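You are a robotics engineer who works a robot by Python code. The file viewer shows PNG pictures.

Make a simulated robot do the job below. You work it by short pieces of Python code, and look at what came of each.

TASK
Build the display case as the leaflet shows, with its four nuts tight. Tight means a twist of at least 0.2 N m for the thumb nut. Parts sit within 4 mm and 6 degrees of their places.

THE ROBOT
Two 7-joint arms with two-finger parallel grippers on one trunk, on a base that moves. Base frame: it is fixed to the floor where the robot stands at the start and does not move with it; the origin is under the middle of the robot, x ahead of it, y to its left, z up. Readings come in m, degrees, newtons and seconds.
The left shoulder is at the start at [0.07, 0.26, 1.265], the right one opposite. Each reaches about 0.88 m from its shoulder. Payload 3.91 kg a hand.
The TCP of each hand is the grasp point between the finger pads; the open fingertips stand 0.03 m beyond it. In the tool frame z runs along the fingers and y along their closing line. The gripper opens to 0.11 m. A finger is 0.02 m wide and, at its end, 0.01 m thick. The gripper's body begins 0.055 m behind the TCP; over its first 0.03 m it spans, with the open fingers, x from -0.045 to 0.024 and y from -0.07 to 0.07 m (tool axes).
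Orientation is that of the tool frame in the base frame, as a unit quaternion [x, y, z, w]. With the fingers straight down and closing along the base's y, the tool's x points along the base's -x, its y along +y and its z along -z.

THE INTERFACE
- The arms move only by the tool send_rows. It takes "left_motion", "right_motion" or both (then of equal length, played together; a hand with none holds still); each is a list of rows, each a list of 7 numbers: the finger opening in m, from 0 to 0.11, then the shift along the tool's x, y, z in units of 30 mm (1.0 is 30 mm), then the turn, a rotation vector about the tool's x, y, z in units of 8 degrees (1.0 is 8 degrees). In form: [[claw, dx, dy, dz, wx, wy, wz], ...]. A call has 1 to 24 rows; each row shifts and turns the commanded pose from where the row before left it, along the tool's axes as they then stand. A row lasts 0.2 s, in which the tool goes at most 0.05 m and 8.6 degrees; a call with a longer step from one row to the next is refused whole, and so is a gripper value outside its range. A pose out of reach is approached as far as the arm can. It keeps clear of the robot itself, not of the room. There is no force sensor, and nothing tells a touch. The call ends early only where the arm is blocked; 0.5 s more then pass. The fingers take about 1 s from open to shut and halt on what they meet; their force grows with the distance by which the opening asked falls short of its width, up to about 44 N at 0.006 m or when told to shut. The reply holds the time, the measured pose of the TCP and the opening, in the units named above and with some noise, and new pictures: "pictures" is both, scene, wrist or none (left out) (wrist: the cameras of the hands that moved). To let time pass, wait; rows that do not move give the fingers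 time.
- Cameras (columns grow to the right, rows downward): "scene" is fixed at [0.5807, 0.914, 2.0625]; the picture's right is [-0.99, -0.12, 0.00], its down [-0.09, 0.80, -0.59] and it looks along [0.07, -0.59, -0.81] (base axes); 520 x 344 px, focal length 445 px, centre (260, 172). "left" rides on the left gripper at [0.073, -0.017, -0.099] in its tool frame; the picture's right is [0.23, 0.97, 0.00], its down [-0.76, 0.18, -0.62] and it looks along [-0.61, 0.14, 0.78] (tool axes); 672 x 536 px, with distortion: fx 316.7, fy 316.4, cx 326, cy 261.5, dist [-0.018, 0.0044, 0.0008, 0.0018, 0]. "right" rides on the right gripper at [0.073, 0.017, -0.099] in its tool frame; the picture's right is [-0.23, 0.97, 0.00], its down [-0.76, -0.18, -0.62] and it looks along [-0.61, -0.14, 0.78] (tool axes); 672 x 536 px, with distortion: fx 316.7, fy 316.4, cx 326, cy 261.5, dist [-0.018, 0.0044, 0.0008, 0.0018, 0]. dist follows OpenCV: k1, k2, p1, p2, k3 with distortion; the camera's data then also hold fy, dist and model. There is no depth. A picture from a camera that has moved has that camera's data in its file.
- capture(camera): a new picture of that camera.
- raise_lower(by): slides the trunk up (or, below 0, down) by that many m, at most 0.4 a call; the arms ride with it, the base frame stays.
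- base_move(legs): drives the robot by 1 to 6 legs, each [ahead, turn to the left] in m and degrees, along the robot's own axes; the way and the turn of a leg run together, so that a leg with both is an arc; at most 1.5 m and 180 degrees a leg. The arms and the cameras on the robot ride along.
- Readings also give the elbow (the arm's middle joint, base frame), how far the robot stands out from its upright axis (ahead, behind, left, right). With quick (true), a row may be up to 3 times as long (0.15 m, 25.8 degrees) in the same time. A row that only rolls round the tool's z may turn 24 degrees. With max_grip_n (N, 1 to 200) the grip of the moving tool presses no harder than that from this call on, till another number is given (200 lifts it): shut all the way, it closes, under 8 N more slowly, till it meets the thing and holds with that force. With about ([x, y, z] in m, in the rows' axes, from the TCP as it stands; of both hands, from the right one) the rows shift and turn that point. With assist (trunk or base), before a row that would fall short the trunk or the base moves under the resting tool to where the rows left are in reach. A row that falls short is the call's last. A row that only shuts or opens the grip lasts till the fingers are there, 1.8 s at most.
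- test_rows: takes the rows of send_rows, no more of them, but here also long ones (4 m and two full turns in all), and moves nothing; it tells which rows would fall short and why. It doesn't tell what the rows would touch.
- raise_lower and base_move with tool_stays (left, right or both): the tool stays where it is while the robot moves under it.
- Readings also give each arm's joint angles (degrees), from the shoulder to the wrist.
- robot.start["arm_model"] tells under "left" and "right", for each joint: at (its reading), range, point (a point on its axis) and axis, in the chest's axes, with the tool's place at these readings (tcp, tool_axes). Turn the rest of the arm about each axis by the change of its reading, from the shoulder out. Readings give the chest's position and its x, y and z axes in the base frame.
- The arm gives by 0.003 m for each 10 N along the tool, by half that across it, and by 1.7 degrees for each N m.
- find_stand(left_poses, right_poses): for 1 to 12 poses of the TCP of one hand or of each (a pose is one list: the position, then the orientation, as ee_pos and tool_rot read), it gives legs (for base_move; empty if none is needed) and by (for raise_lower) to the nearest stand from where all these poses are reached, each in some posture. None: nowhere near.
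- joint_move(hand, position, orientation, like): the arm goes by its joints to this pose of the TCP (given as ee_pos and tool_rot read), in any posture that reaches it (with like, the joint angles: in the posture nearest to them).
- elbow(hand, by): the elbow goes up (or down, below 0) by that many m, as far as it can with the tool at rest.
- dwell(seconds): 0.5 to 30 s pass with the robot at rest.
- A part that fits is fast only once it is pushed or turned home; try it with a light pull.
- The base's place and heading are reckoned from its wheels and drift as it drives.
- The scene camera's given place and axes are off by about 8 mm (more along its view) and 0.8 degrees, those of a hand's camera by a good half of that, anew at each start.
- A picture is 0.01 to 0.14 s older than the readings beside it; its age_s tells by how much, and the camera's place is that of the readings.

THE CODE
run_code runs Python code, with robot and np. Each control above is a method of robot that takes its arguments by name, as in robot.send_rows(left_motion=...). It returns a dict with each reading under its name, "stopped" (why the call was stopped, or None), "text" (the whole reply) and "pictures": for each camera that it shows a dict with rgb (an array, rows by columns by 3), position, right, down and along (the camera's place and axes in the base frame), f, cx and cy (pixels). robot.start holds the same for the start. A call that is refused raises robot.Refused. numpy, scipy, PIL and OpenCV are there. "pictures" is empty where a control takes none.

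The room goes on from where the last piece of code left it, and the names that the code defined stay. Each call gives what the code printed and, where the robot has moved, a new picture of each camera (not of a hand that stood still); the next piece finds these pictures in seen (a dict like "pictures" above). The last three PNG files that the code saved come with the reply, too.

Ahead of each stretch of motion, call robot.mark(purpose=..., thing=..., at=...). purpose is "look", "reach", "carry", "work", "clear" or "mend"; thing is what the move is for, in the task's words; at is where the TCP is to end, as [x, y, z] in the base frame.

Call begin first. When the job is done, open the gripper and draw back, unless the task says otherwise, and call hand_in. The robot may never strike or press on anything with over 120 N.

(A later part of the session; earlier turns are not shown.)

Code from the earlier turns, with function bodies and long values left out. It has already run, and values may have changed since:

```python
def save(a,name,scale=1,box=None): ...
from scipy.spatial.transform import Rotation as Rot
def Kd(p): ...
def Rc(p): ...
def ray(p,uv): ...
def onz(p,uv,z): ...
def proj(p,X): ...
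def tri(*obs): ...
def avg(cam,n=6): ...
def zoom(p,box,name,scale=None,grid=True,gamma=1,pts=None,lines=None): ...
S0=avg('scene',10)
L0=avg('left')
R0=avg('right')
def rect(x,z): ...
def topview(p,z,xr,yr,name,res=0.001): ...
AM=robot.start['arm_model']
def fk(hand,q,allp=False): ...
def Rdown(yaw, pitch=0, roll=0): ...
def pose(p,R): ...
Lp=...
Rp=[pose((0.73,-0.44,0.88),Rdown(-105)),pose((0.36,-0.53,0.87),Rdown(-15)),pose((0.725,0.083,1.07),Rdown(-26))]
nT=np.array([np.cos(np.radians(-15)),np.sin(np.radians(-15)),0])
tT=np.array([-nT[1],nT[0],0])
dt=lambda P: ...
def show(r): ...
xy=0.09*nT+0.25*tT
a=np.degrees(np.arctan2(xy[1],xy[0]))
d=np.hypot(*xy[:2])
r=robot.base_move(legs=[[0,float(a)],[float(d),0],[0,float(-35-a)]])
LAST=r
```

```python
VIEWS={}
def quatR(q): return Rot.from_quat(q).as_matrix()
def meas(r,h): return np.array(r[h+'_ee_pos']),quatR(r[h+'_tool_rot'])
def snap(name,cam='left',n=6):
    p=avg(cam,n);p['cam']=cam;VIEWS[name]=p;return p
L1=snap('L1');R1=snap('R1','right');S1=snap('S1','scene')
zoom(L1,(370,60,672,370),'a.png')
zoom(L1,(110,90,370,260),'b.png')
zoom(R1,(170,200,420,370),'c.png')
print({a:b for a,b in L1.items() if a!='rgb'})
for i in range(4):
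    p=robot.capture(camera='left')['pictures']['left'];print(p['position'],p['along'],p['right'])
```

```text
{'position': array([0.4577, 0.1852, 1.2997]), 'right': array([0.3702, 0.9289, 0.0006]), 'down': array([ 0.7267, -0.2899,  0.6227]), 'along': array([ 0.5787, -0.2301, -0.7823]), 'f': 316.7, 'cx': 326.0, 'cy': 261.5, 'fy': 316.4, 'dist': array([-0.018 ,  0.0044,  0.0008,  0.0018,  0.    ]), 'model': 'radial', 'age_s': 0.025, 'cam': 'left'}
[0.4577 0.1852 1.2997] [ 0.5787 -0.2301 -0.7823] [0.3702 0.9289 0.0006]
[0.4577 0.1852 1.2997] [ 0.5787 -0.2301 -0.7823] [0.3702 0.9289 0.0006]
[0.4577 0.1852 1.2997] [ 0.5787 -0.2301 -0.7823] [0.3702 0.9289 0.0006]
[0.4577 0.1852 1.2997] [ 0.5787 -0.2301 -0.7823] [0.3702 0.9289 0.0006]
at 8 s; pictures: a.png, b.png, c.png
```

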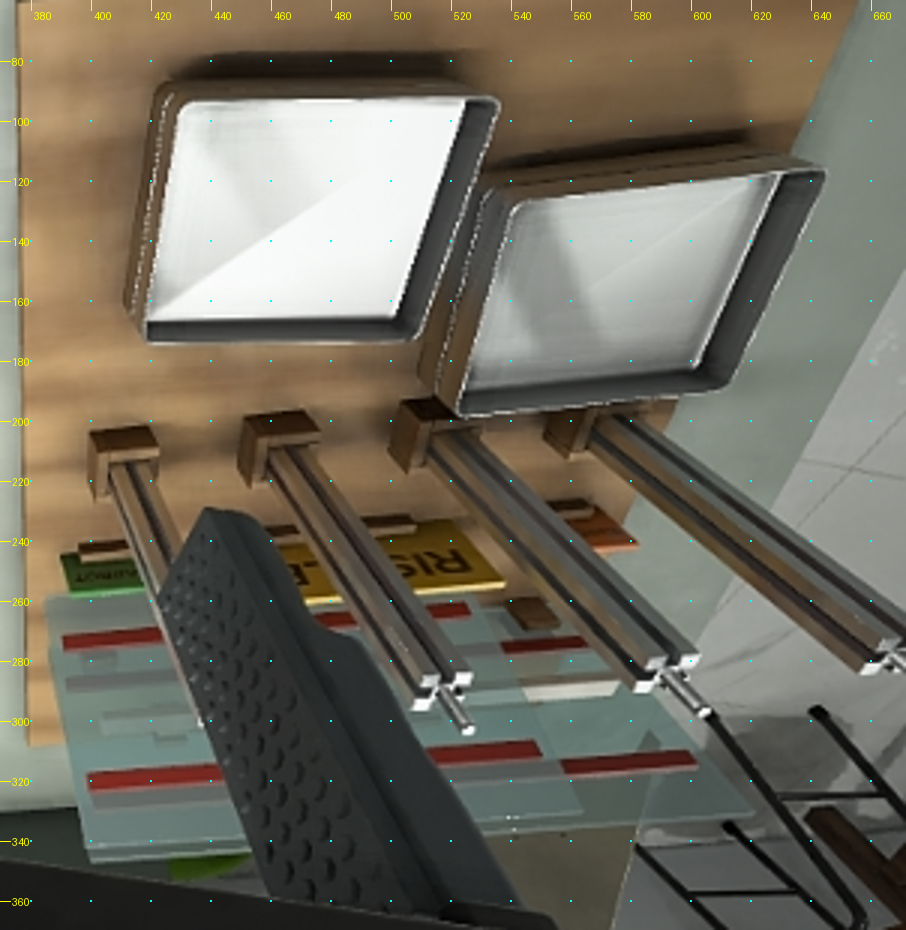

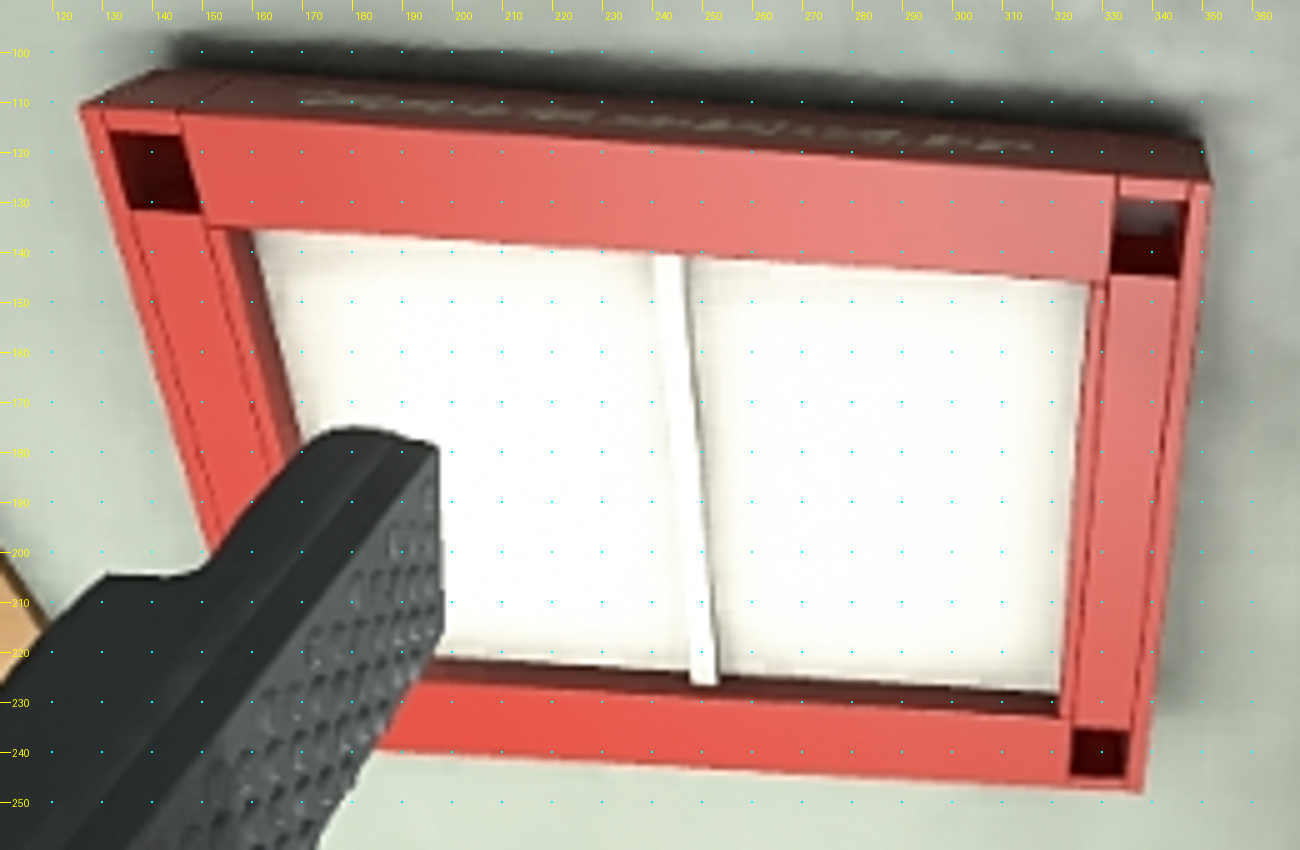

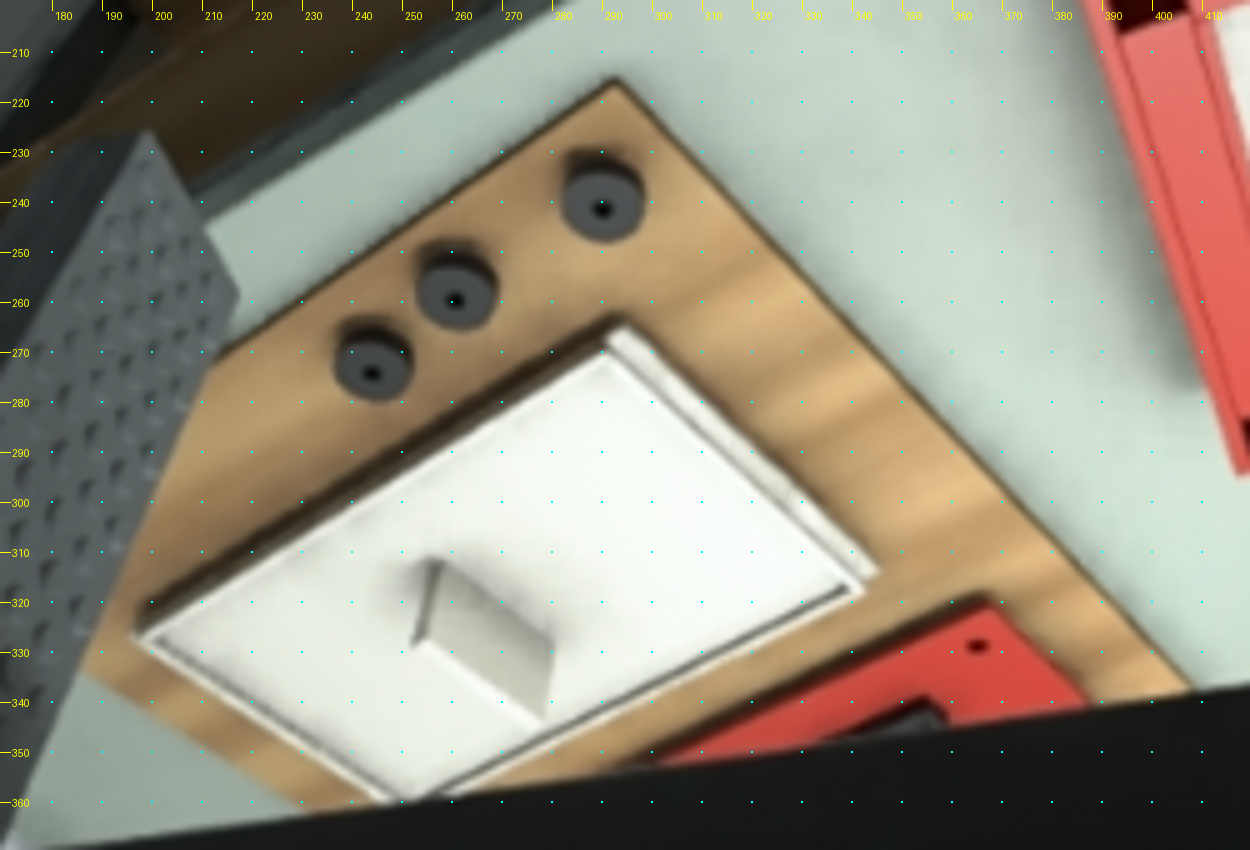

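```python
CAMP={'left':np.array([0.073,-0.017,-0.099]),'right':np.array([0.073,0.017,-0.099])}
CAMR={}
for h,p in(('left',L0),('right',R0)):
    P,R=meas(robot.start,h);CAMR[h]=R.T@Rc(p);print(h,R.T@(p['position']-P),CAMR[h].T)
for h,p in(('left',L1),('right',R1)):
    P,R=meas(LAST,h);print(h,R.T@(p['position']-P),(R.T@Rc(p)).T)
CMD={}
def resync(r,hs=('left','right')):
    for h in hs:
        P,R=meas(r,h);g=CMD[h][2] if h in CMD else 0.11
        CMD[h]=[P,R,g]
resync(LAST)
def rv(R): return Rot.from_matrix(R).as_rotvec()
def Rv(v): return Rot.from_rotvec(v).as_matrix()
def plan(h,wps,v=0.04,w=7.5,ease=True,start=None):
    """wps: list of (pos,R,grip) (None keeps). returns poses per row"""
    P,R,g=start or CMD[h];out=[];segs=[]
    for wp in wps:
        p2=P if wp[0] is None else np.array(wp[0],float);R2=R if wp[1] is None else wp[1];g2=g if wp[2] is None else wp[2]
        vv=wp[3] if len(wp)>3 else v
        d=rv(R.T@R2);ang=np.degrees(np.linalg.norm(d))
        n=max(1,int(np.ceil(max(np.linalg.norm(p2-P)/vv,ang/w)-1e-6)))
        for i in range(1,n+1):
            s=i/n;out.append((P+(p2-P)*s,R@Rv(d*s),g+(g2-g)*s))
        P,R,g=p2,R2,g2
    return out
def torows(h,poses,start=None):
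    P,R,g=start or CMD[h];rows=[]
    for p2,R2,g2 in poses:
        rows.append([float(np.clip(g2,0,0.11))]+list(map(float,R.T@(p2-P)/0.03))+list(map(float,np.degrees(rv(R.T@R2))/8)))
        P,R=p2,R2
    return rows
def err(h,r=None):
    r=r or LAST;P,R=meas(r,h)
    return (P-CMD[h][0])*1000,np.degrees(rv(R@CMD[h][1].T))
def brief(h,r=None):
    r=r or LAST;e=err(h,r)
    print(h,'t',r['time'],'pos',r[h+'_ee_pos'],'err mm',e[0].round(1),'deg',e[1].round(2),'grip',r[h+'_grip_width'],'q',r[h+'_joint angles'],'chest z',r['chest position'][2],'STOP '+str(r['stopped']) if r['stopped'] else '')
def run(h,poses,quiet=False,**kw):
    global LAST
    for i in range(0,len(poses),24):
        ch=poses[i:i+24]
        r=robot.send_rows(**{h+'_motion':torows(h,ch)},**kw);LAST=r
        CMD[h]=list(ch[-1])
        if r['stopped']:
            brief(h);print(r['text']);resync(r,(h,));raise RuntimeError('stopped')
    if not quiet: brief(h)
    return r
def go(h,*wps,v=0.04,w=7.5,quiet=False,**kw): return run(h,plan(h,wps,v,w),quiet=quiet,**kw)
def test(h,*wps,v=0.08,w=15):
    ps=plan(h,wps,v,w)
    if len(ps)>24: ps=[ps[int(i)] for i in np.linspace(0,len(ps)-1,24)]
    t=robot.test_rows(**{h+'_motion':torows(h,ps)})['text'];print(t);return t
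def campose(h,cpos,Rcam):
    U,_,Vt=np.linalg.svd(Rcam@CAMR[h].T);R=U@Vt
    return np.array(cpos)-R@CAMP[h],R
LF=rect([0.998,0.080,-0.2579,0.5207,0.425,0.2935],0.97)
la=(LF[1]-LF[0])/np.linalg.norm(LF[1]-LF[0]);lu=(LF[3]-LF[0])/np.linalg.norm(LF[3]-LF[0]);ln=np.cross(la,lu);print(ln)
Rcam=np.array([-la,lu,-ln]).T
cp=LF[0]+la*0.2125+lu*0.21+ln*0.265
P,R=campose('left',cp,Rcam);print(P,R,(P-LF[0])@ln)
test('left',(P,R,0.03))
```

```text
left [ 0.0725 -0.0184 -0.0988] [[ 0.2266  0.974  -0.    ]
 [-0.7614  0.1772 -0.6236]
 [-0.6074  0.1414  0.7817]]
right [ 0.0726  0.0159 -0.0981] [[-0.2256  0.9742  0.0004]
 [-0.7634 -0.1766 -0.6213]
 [-0.6052 -0.1405  0.7835]]
left [ 0.0732 -0.0194 -0.0992] [[ 0.2262  0.974  -0.0027]
 [-0.7614  0.1752 -0.6241]
 [-0.6075  0.1433  0.7811]]
right [ 0.073   0.016  -0.1004] [[-0.2275  0.9738 -0.0005]
 [-0.762  -0.1783 -0.6225]
 [-0.6064 -0.1413  0.7825]]
[-0.8388  0.2212  0.4975]
[ 0.9252 -0.1205  1.2195] [[-0.8179  0.4522  0.3557]
 [ 0.4501  0.888  -0.0939]
 [-0.3583  0.0833 -0.9299]] 0.14086651218434265
left hand would fall short: row 3, 4, 5, 6, 7 (row 3: joint 3, 7 at its end (1 is at the shoulder); short by 0.071 m and 3.0 degrees; no clear posture reaches the last pose from here; it does with the base 0.1 m ahead and 0.0 to the left; it does with the tool turned by [-14.0, -27.0, -3.0] degrees about the base axes; with assist the robot looks for a place from which the rows are in reach)
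at 8 s; pictures: scene
```

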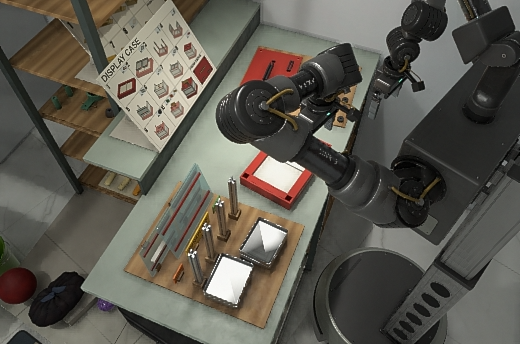

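```python
CAMR['left']=np.array([[0.2264,0.974,0],[-0.7614,0.177,-0.6236],[-0.6074,0.1412,0.7817]]).T
CAMR['right']=np.array([[-0.2264,0.974,0],[-0.7614,-0.177,-0.6236],[-0.6074,-0.1412,0.7817]]).T
for h in CAMR:
    U,_,Vt=np.linalg.svd(CAMR[h]);CAMR[h]=U@Vt
def Rz(a): return Rv([0,0,np.radians(a)])
def swing(Ra,Rb,sign=None,total=None):
    """rotation path: z axis swings the short way, roll about z spread evenly. sign: +1/-1 direction of roll about tool z"""
    za,zb=Ra[:,2],Rb[:,2];ax=np.cross(za,zb);s=np.linalg.norm(ax)
    sw=ax/s*np.arctan2(s,za@zb) if s>1e-9 else np.zeros(3)
    M=(Rv(sw)@Ra).T@Rb;roll=np.degrees(np.arctan2(M[1,0],M[0,0]))
    if sign is not None and roll*sign<0: roll+=360*sign
    return (lambda s:Rv(sw*s)@Ra@Rz(roll*s)),roll
def sample(fn,v=0.04,w=7.8,ease=True,nmin=1):
    """fn(s)->(P,R,g); rows evenly spaced in the limiting measure, eased at both ends"""
    ss=np.linspace(0,1,401);ps=[fn(s) for s in ss]
    c=[0]
    for a,b in zip(ps[:-1],ps[1:]):
        c.append(c[-1]+max(np.linalg.norm(b[0]-a[0])/v,np.degrees(np.linalg.norm(rv(a[1].T@b[1])))/w,1e-9))
    c=np.array(c);T=c[-1]
    if ease and T>1.5:
        n=int(np.ceil(T+1));st=np.ones(n);st[0]=st[-1]=0.5
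    else:
        n=max(nmin,int(np.ceil(T)));st=np.ones(n)
    u=np.cumsum(st)/st.sum()*T
    return [fn(float(np.interp(x,c,ss))) for x in u]
def rounded(pts,rad=0.04):
    """polyline with rounded corners -> function of s by length"""
    pts=[np.array(p,float) for p in pts];Q=[pts[0]]
    for i in range(1,len(pts)-1):
        a,b,c=pts[i-1],pts[i],pts[i+1];la_,lb=np.linalg.norm(a-b),np.linalg.norm(c-b)
        r_=min(rad,la_*(1 if i==1 else .5),lb*(1 if i==len(pts)-2 else .5))
        p0=b+(a-b)/la_*r_;p1=b+(c-b)/lb*r_
        Q+= [(1-t)**2*p0+2*t*(1-t)*b+t*t*p1 for t in np.linspace(0,1,12)]
    Q.append(pts[-1]);Q=np.array(Q);L=np.r_[0,np.cumsum(np.linalg.norm(np.diff(Q,axis=0),axis=1)+1e-12)]
    return lambda s:np.array([np.interp(s*L[-1],L,Q[:,k]) for k in range(3)])
def route(h,pts,R=None,g=None,sign=None,rs=(0,1),gs=(0,1),rad=0.04,v=0.04,w=7.8,start=None):
    P0,Ra,g0=start or CMD[h];R=Ra if R is None else R;g=g0 if g is None else g
    f=rounded([P0]+list(pts),rad);fr,roll=swing(Ra,R,sign)
    cl=lambda s,ab:float(np.clip((s-ab[0])/(ab[1]-ab[0]),0,1))
    return sample(lambda s:(f(s),fr(cl(s,rs)),g0+(g-g0)*cl(s,gs)),v,w)
def tst(h,ps):
    if len(ps)>24: ps=[ps[int(round(i))] for i in np.linspace(0,len(ps)-1,24)]
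    t=robot.test_rows(**{h+'_motion':torows(h,ps)})['text'];print(len(ps),t);return t
Rcam=np.array([la,-lu,-ln]).T
cp=LF[0]+la*0.2125+lu*0.05+ln*0.25
P,R=campose('left',cp,Rcam);print(P,R,(P-LF[0])@ln)
tst('left',route('left',[P],R,0.11,sign=-1))
# tipped down a little, camera opposite the middle
Rcam2=Rv(la*np.radians(-14))@Rcam
cp=LF[0]+la*0.2125+lu*0.12+ln*0.25
P,R=campose('left',cp,Rcam2);print(P,R,(P-LF[0])@ln)
tst('left',route('left',[P],R,0.11,sign=-1))
fake=dict(L1);fake.update(position=cp,right=Rcam2[:,0],down=Rcam2[:,1],along=Rcam2[:,2]);print(proj(fake,LF))
```

```text
[ 0.8638 -0.1044  1.0787] [[-0.201  -0.2151  0.9557]
 [-0.1812 -0.9506 -0.2521]
 [ 0.9627 -0.2238  0.1521]] 0.12586657697121886
24 every row is in reach
[ 0.8805 -0.1088  1.1148] [[ 0.0285 -0.2685  0.9629]
 [-0.2417 -0.9365 -0.254 ]
 [ 0.9699 -0.2255 -0.0916]] 0.12879297338211085
24 every row is in reach
[[ 81.6596 326.0421]
 [572.4825 326.4093]
 [657.5699 -93.1072]
 [ -0.2481 -90.3544]]
at 8 s; pictures: scene
```

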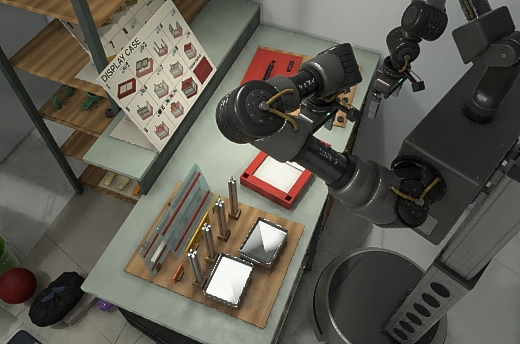

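```python
cp=LF[0]+la*0.2125+lu*0.15+ln*0.245
Rcam2=Rv(la*np.radians(-13))@Rcam
P,R=campose('left',cp,Rcam2)
ps=route('left',[P],R,0.11,sign=-1)
if 'every row' in tst('left',ps):
    robot.mark(purpose='look',thing='leaflet',at=list(map(float,P)))
    run('left',ps)
    A=snap('leaf1');zoom(A,(0,0,672,400),'a.png',2,grid=False)
```

```text
24 every row is in reach
left t 15.1 pos [0.9024, -0.1149, 1.1391] err mm [ 1.9 -0.8 -0.8] deg [ 0.01 -0.24 -0.07] grip 0.1099 q [100.8, 1.4, -128.2, 65.0, -52.7, -60.7, -18.6] chest z 1.2673
at 15 s; pictures: scene, left, a.png
```

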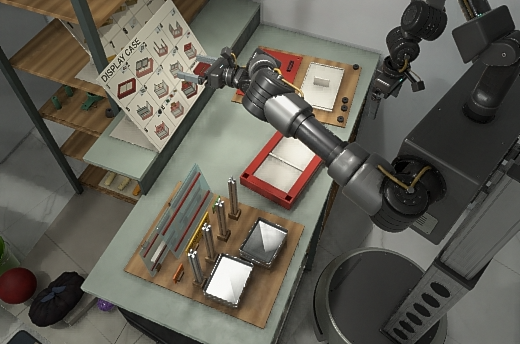

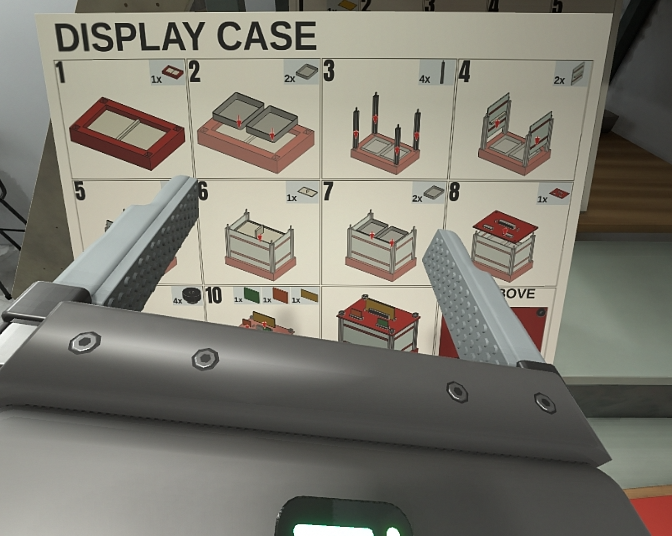

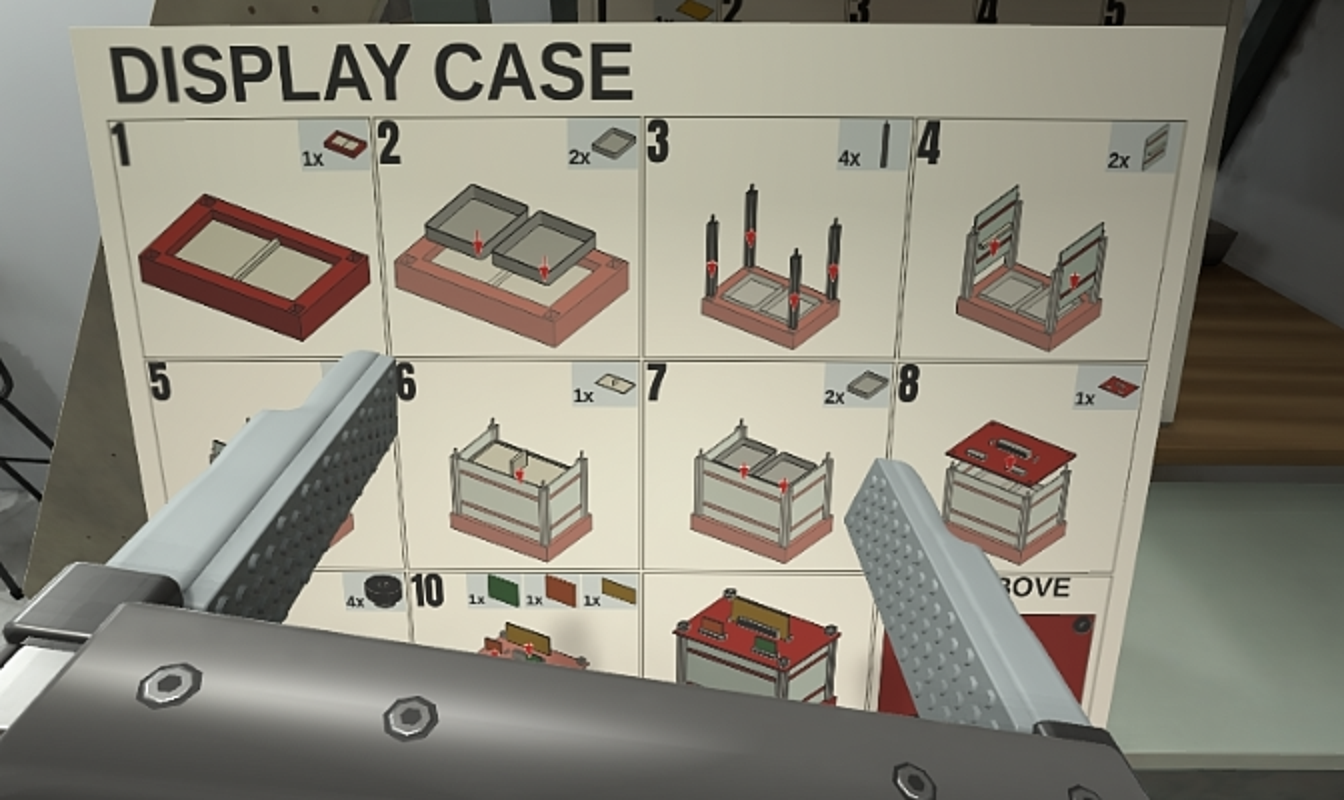

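```python
zoom(A,(320,55,600,185),'a.png',5,grid=False)
zoom(A,(195,175,590,360),'b.png',4,grid=False)
zoom(A,(50,55,325,185),'c.png',5,grid=False)
```

```text
at 15 s; pictures: a.png, b.png, c.png
```

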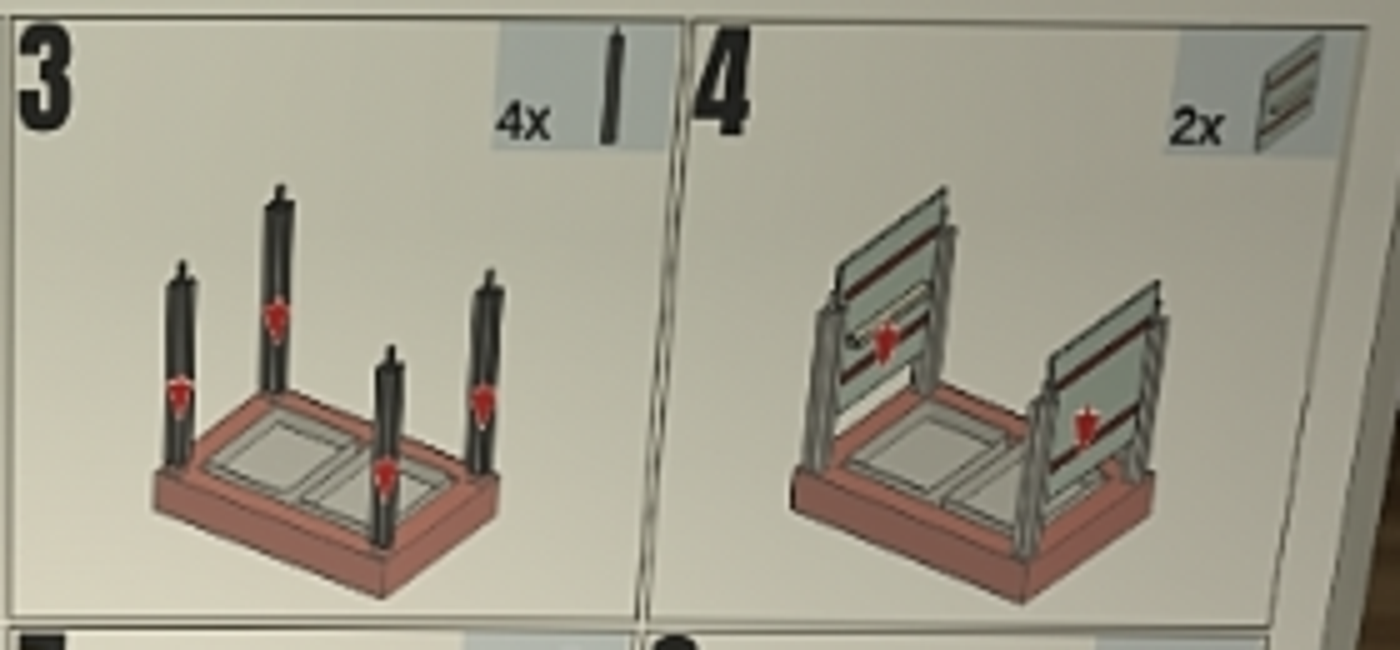

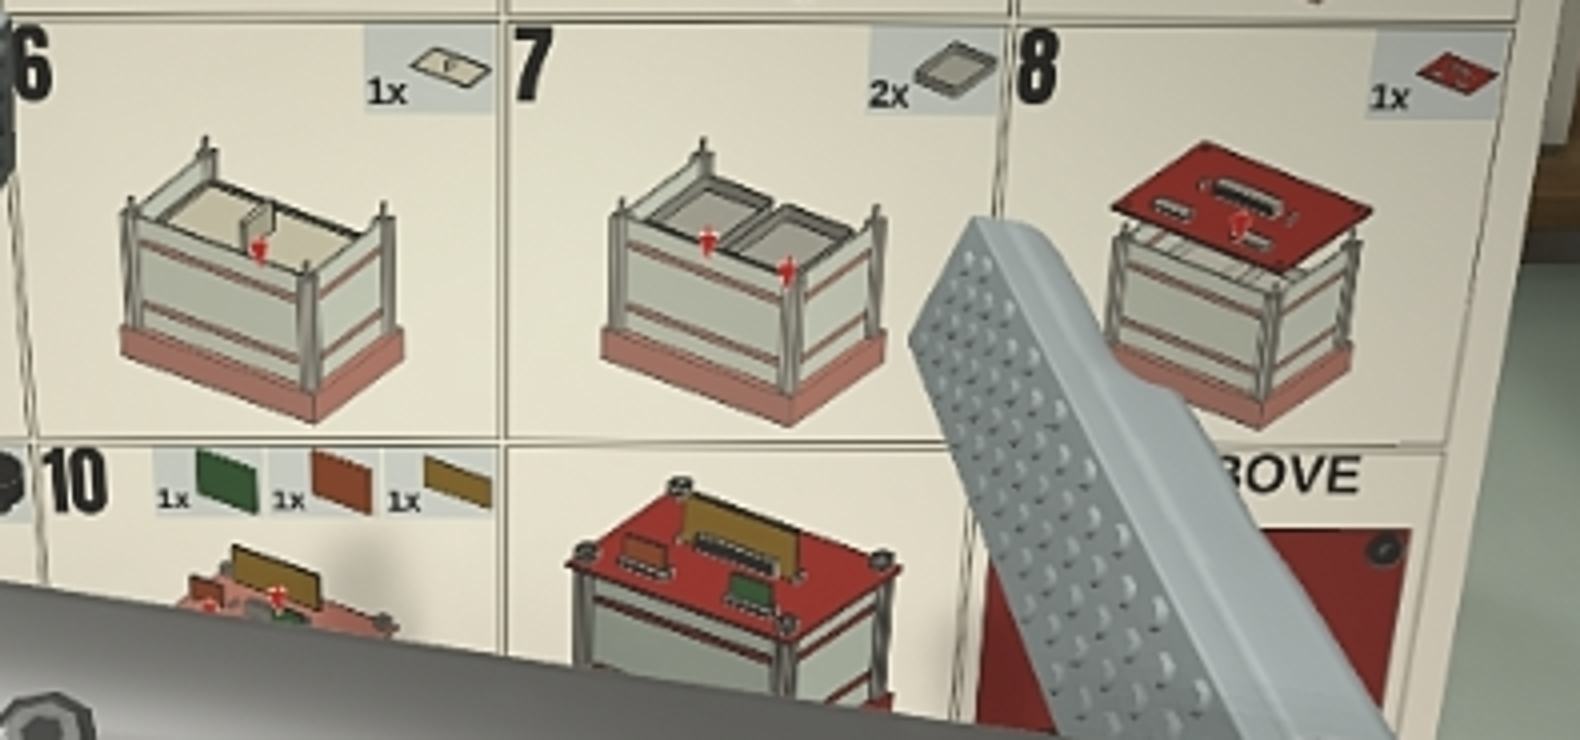

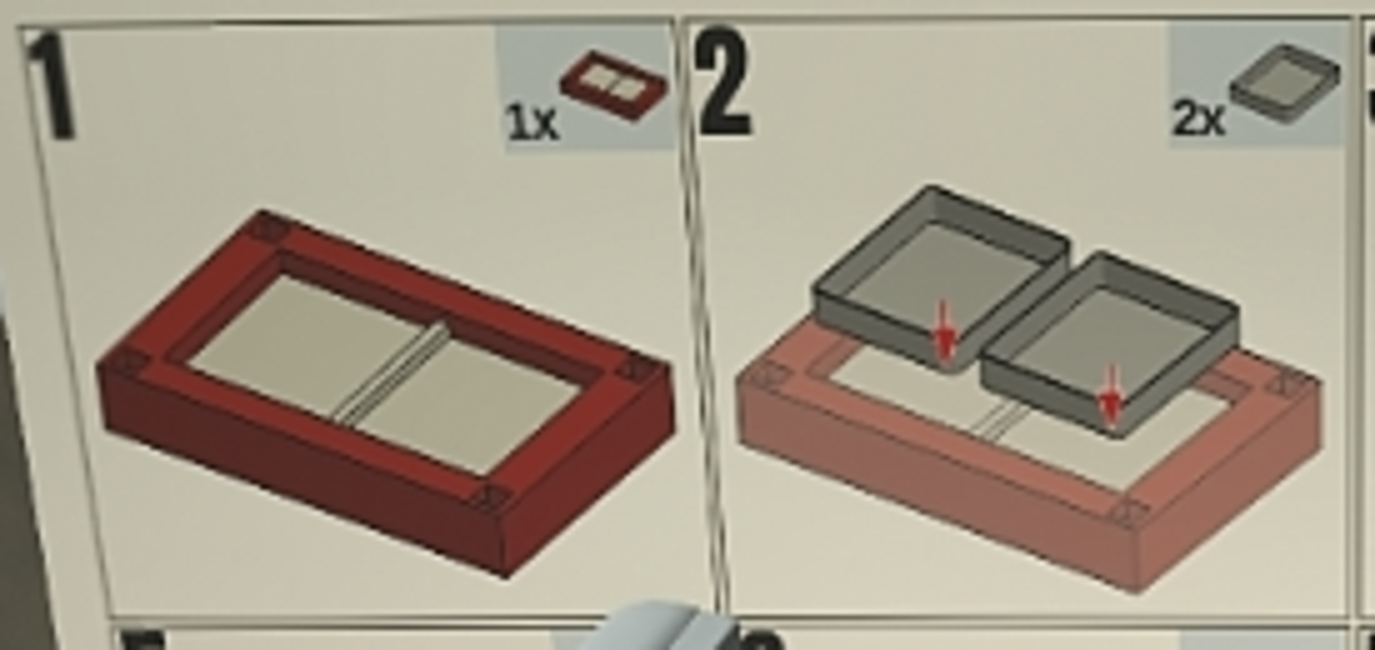

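```python
cp=LF[0]+la*0.19+lu*0.125+ln*0.235
Rcam2=Rv(la*np.radians(-31))@Rcam
P,R=campose('left',cp,Rcam2);print(P)
ps=route('left',[P],R,0.11)
if 'every row' in tst('left',ps):
    robot.mark(purpose='look',thing='leaflet',at=list(map(float,P)))
    run('left',ps)
    B=snap('leaf2');zoom(B,(20,0,350,270),'a.png',4,grid=False);zoom(B,(300,0,660,270),'b.png',4,grid=False)
```

```text
[ 0.8737 -0.0837  1.0885]
4 every row is in reach
left t 16.5 pos [0.8728, -0.0865, 1.0878] err mm [-0.9 -2.8 -0.7] deg [-0.12 -0.46  0.06] grip 0.1099 q [100.0, 7.1, -119.6, 73.7, -61.9, -50.9, -16.5] chest z 1.2673
at 16 s; pictures: scene, left, a.png, b.png
```

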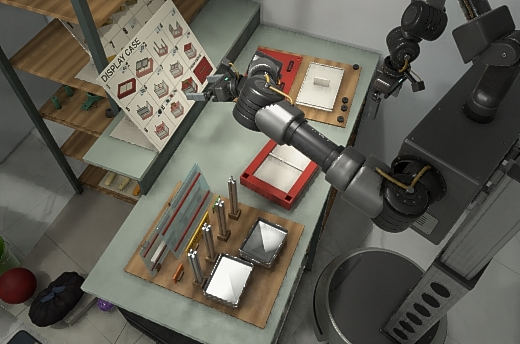

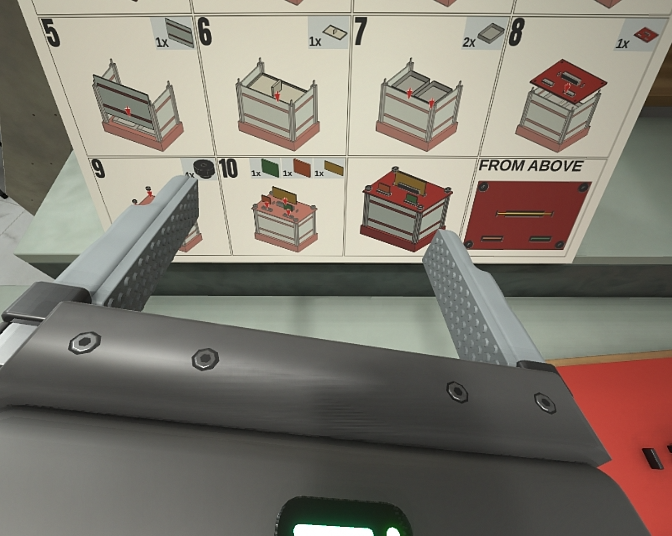

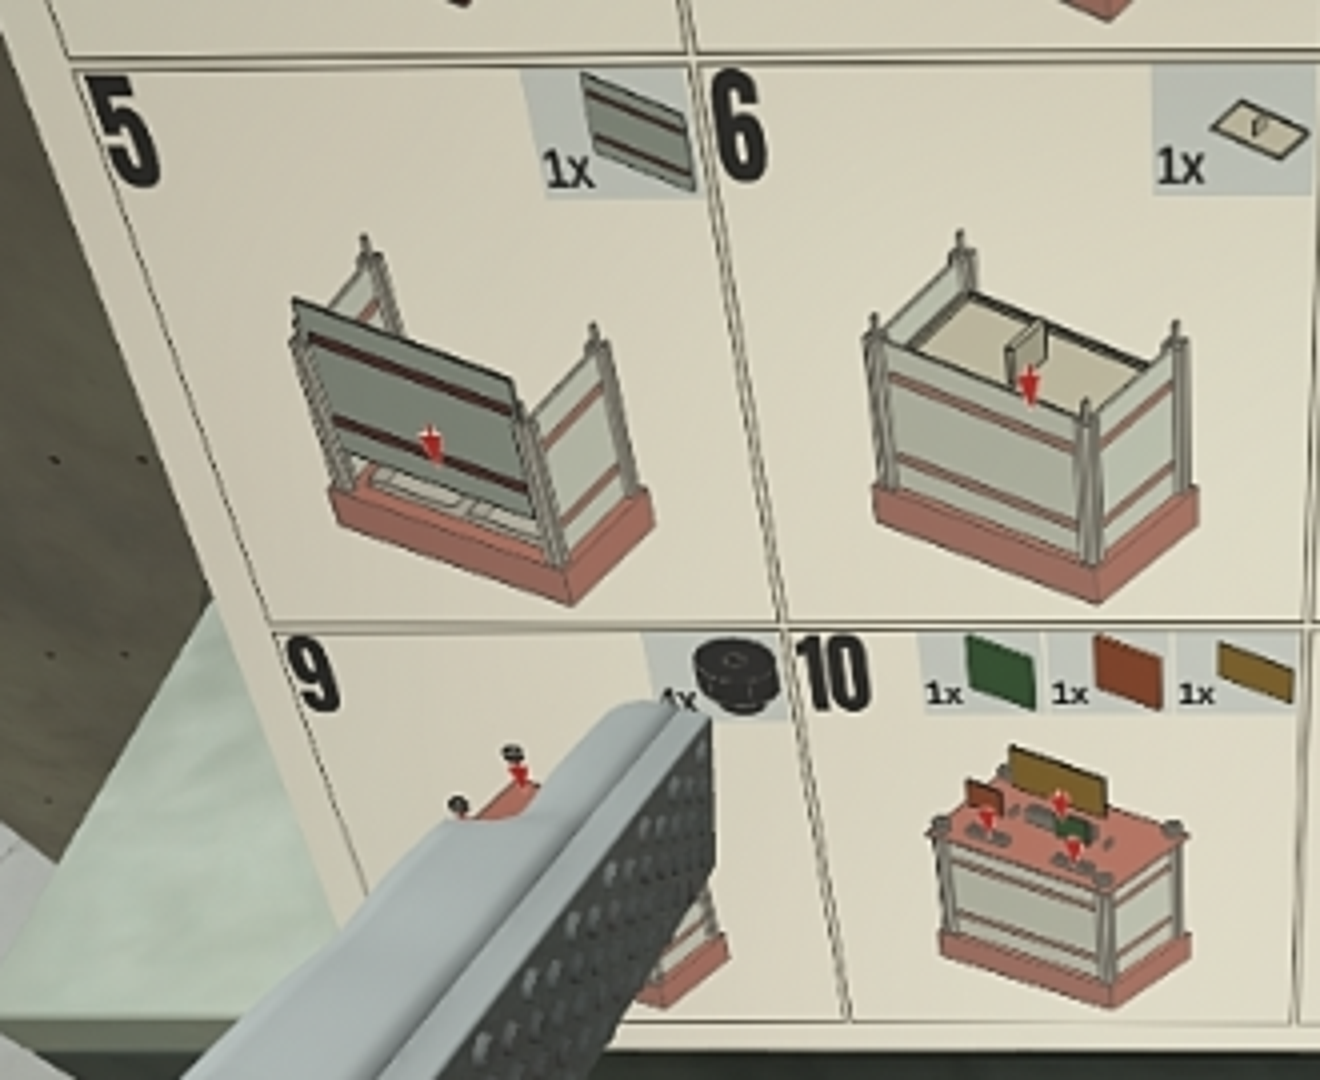

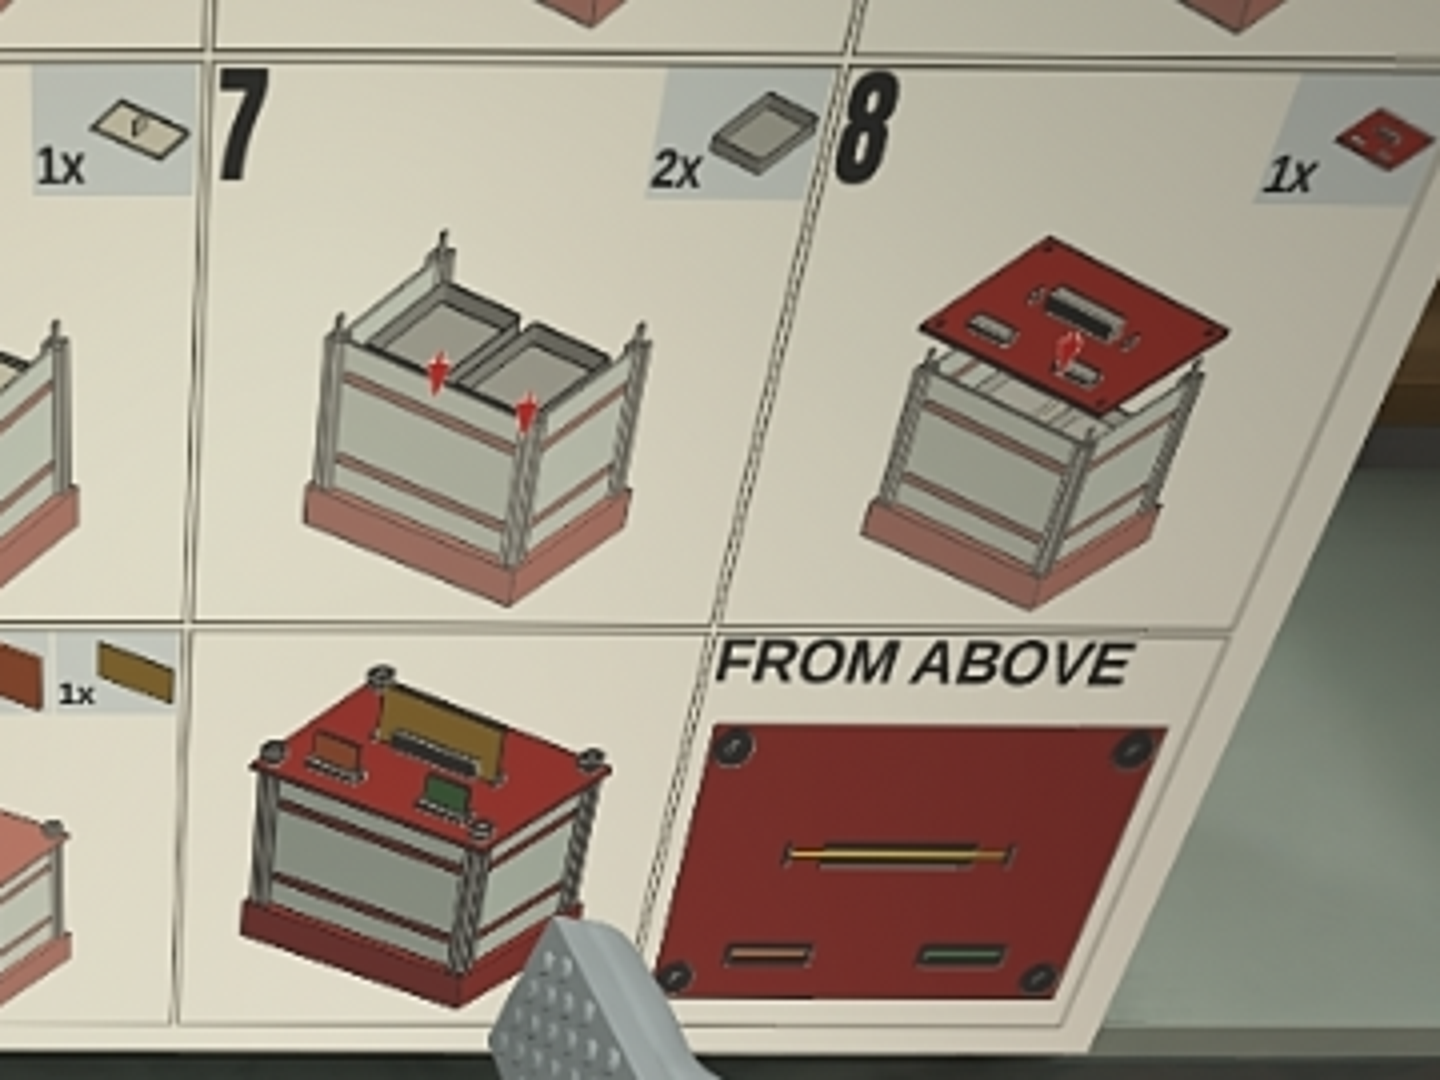

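```python
E=[]
for i in range(6):
    r=robot.dwell(seconds=0.5);LAST=r;p=robot.capture(camera='left')['pictures']['left']
    e=err('left');P,R=CMD['left'][:2]
    ec=(p['position']-(P+R@CAMP['left']))*1000;er=np.degrees(rv(Rc(p)@(R@CAMR['left']).T))
    print(e[0].round(1),e[1].round(2),ec.round(1),er.round(2),r['left_joint angles'],r['chest position'],r['robot x, y, heading'],r['left_grip_width'],np.abs(p['rgb']-B['rgb']).mean().round(2))
```

```text
[-0.9 -2.8 -0.5] [-0.12 -0.46  0.06] [-0.4 -3.8 -1.2] [-0.15 -0.44 -0.1 ] [100.0, 7.0, -119.6, 73.7, -61.9, -50.9, -16.5] [0.1465, 0.2124, 1.2673] [0.1476, 0.2106, -34.6] 0.1099 1.91
[-0.9 -2.9 -0.5] [-0.15 -0.51 -0.12] [-0.4 -3.9 -1.1] [-0.15 -0.44 -0.11] [100.0, 7.0, -119.6, 73.7, -61.9, -50.9, -16.5] [0.1465, 0.2124, 1.2673] [0.1476, 0.2106, -34.6] 0.1099 3.68
[-0.9 -2.9 -0.5] [-0.15 -0.51 -0.12] [-0.4 -3.9 -1.1] [-0.15 -0.45 -0.1 ] [100.0, 7.0, -119.6, 73.7, -61.9, -50.9, -16.5] [0.1465, 0.2124, 1.2673] [0.1476, 0.2106, -34.6] 0.1099 5.4
[-0.9 -2.9 -0.5] [-0.15 -0.51 -0.12] [-0.4 -3.9 -1.1] [-0.15 -0.45 -0.1 ] [100.0, 7.0, -119.6, 73.7, -61.9, -50.9, -16.5] [0.1465, 0.2124, 1.2673] [0.1476, 0.2106, -34.6] 0.1099 10.48
[-0.9 -2.9 -0.5] [-0.15 -0.51 -0.12] [-0.4 -3.9 -1.1] [-0.15 -0.45 -0.1 ] [100.0, 7.0, -119.6, 73.7, -61.9, -50.9, -16.5] [0.1465, 0.2124, 1.2673] [0.1476, 0.2106, -34.6] 0.1099 2.32
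[-0.9 -2.9 -0.5] [-0.15 -0.51 -0.12] [-0.4 -3.9 -1.1] [-0.15 -0.45 -0.1 ] [100.0, 7.0, -119.6, 73.7, -61.9, -50.9, -16.5] [0.1465, 0.2124, 1.2673] [0.1476, 0.2106, -34.6] 0.1099 3.84
at 20 s; pictures: scene
```

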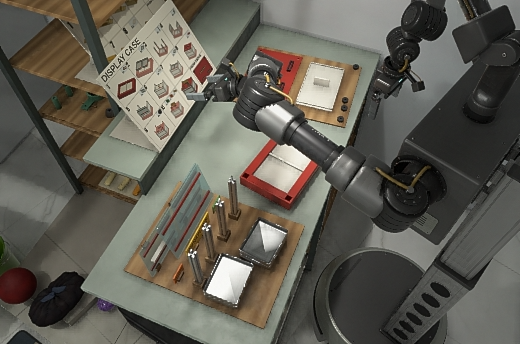

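```python
zoom(L1,(400,70,550,205),'a.png',8,gamma=0.7)
zoom(L1,(500,95,655,210),'b.png',8,gamma=0.7)
zoom(L0,(310,235,460,360),'c.png',8,gamma=0.7)
```

```text
at 20 s; pictures: a.png, b.png, c.png
```

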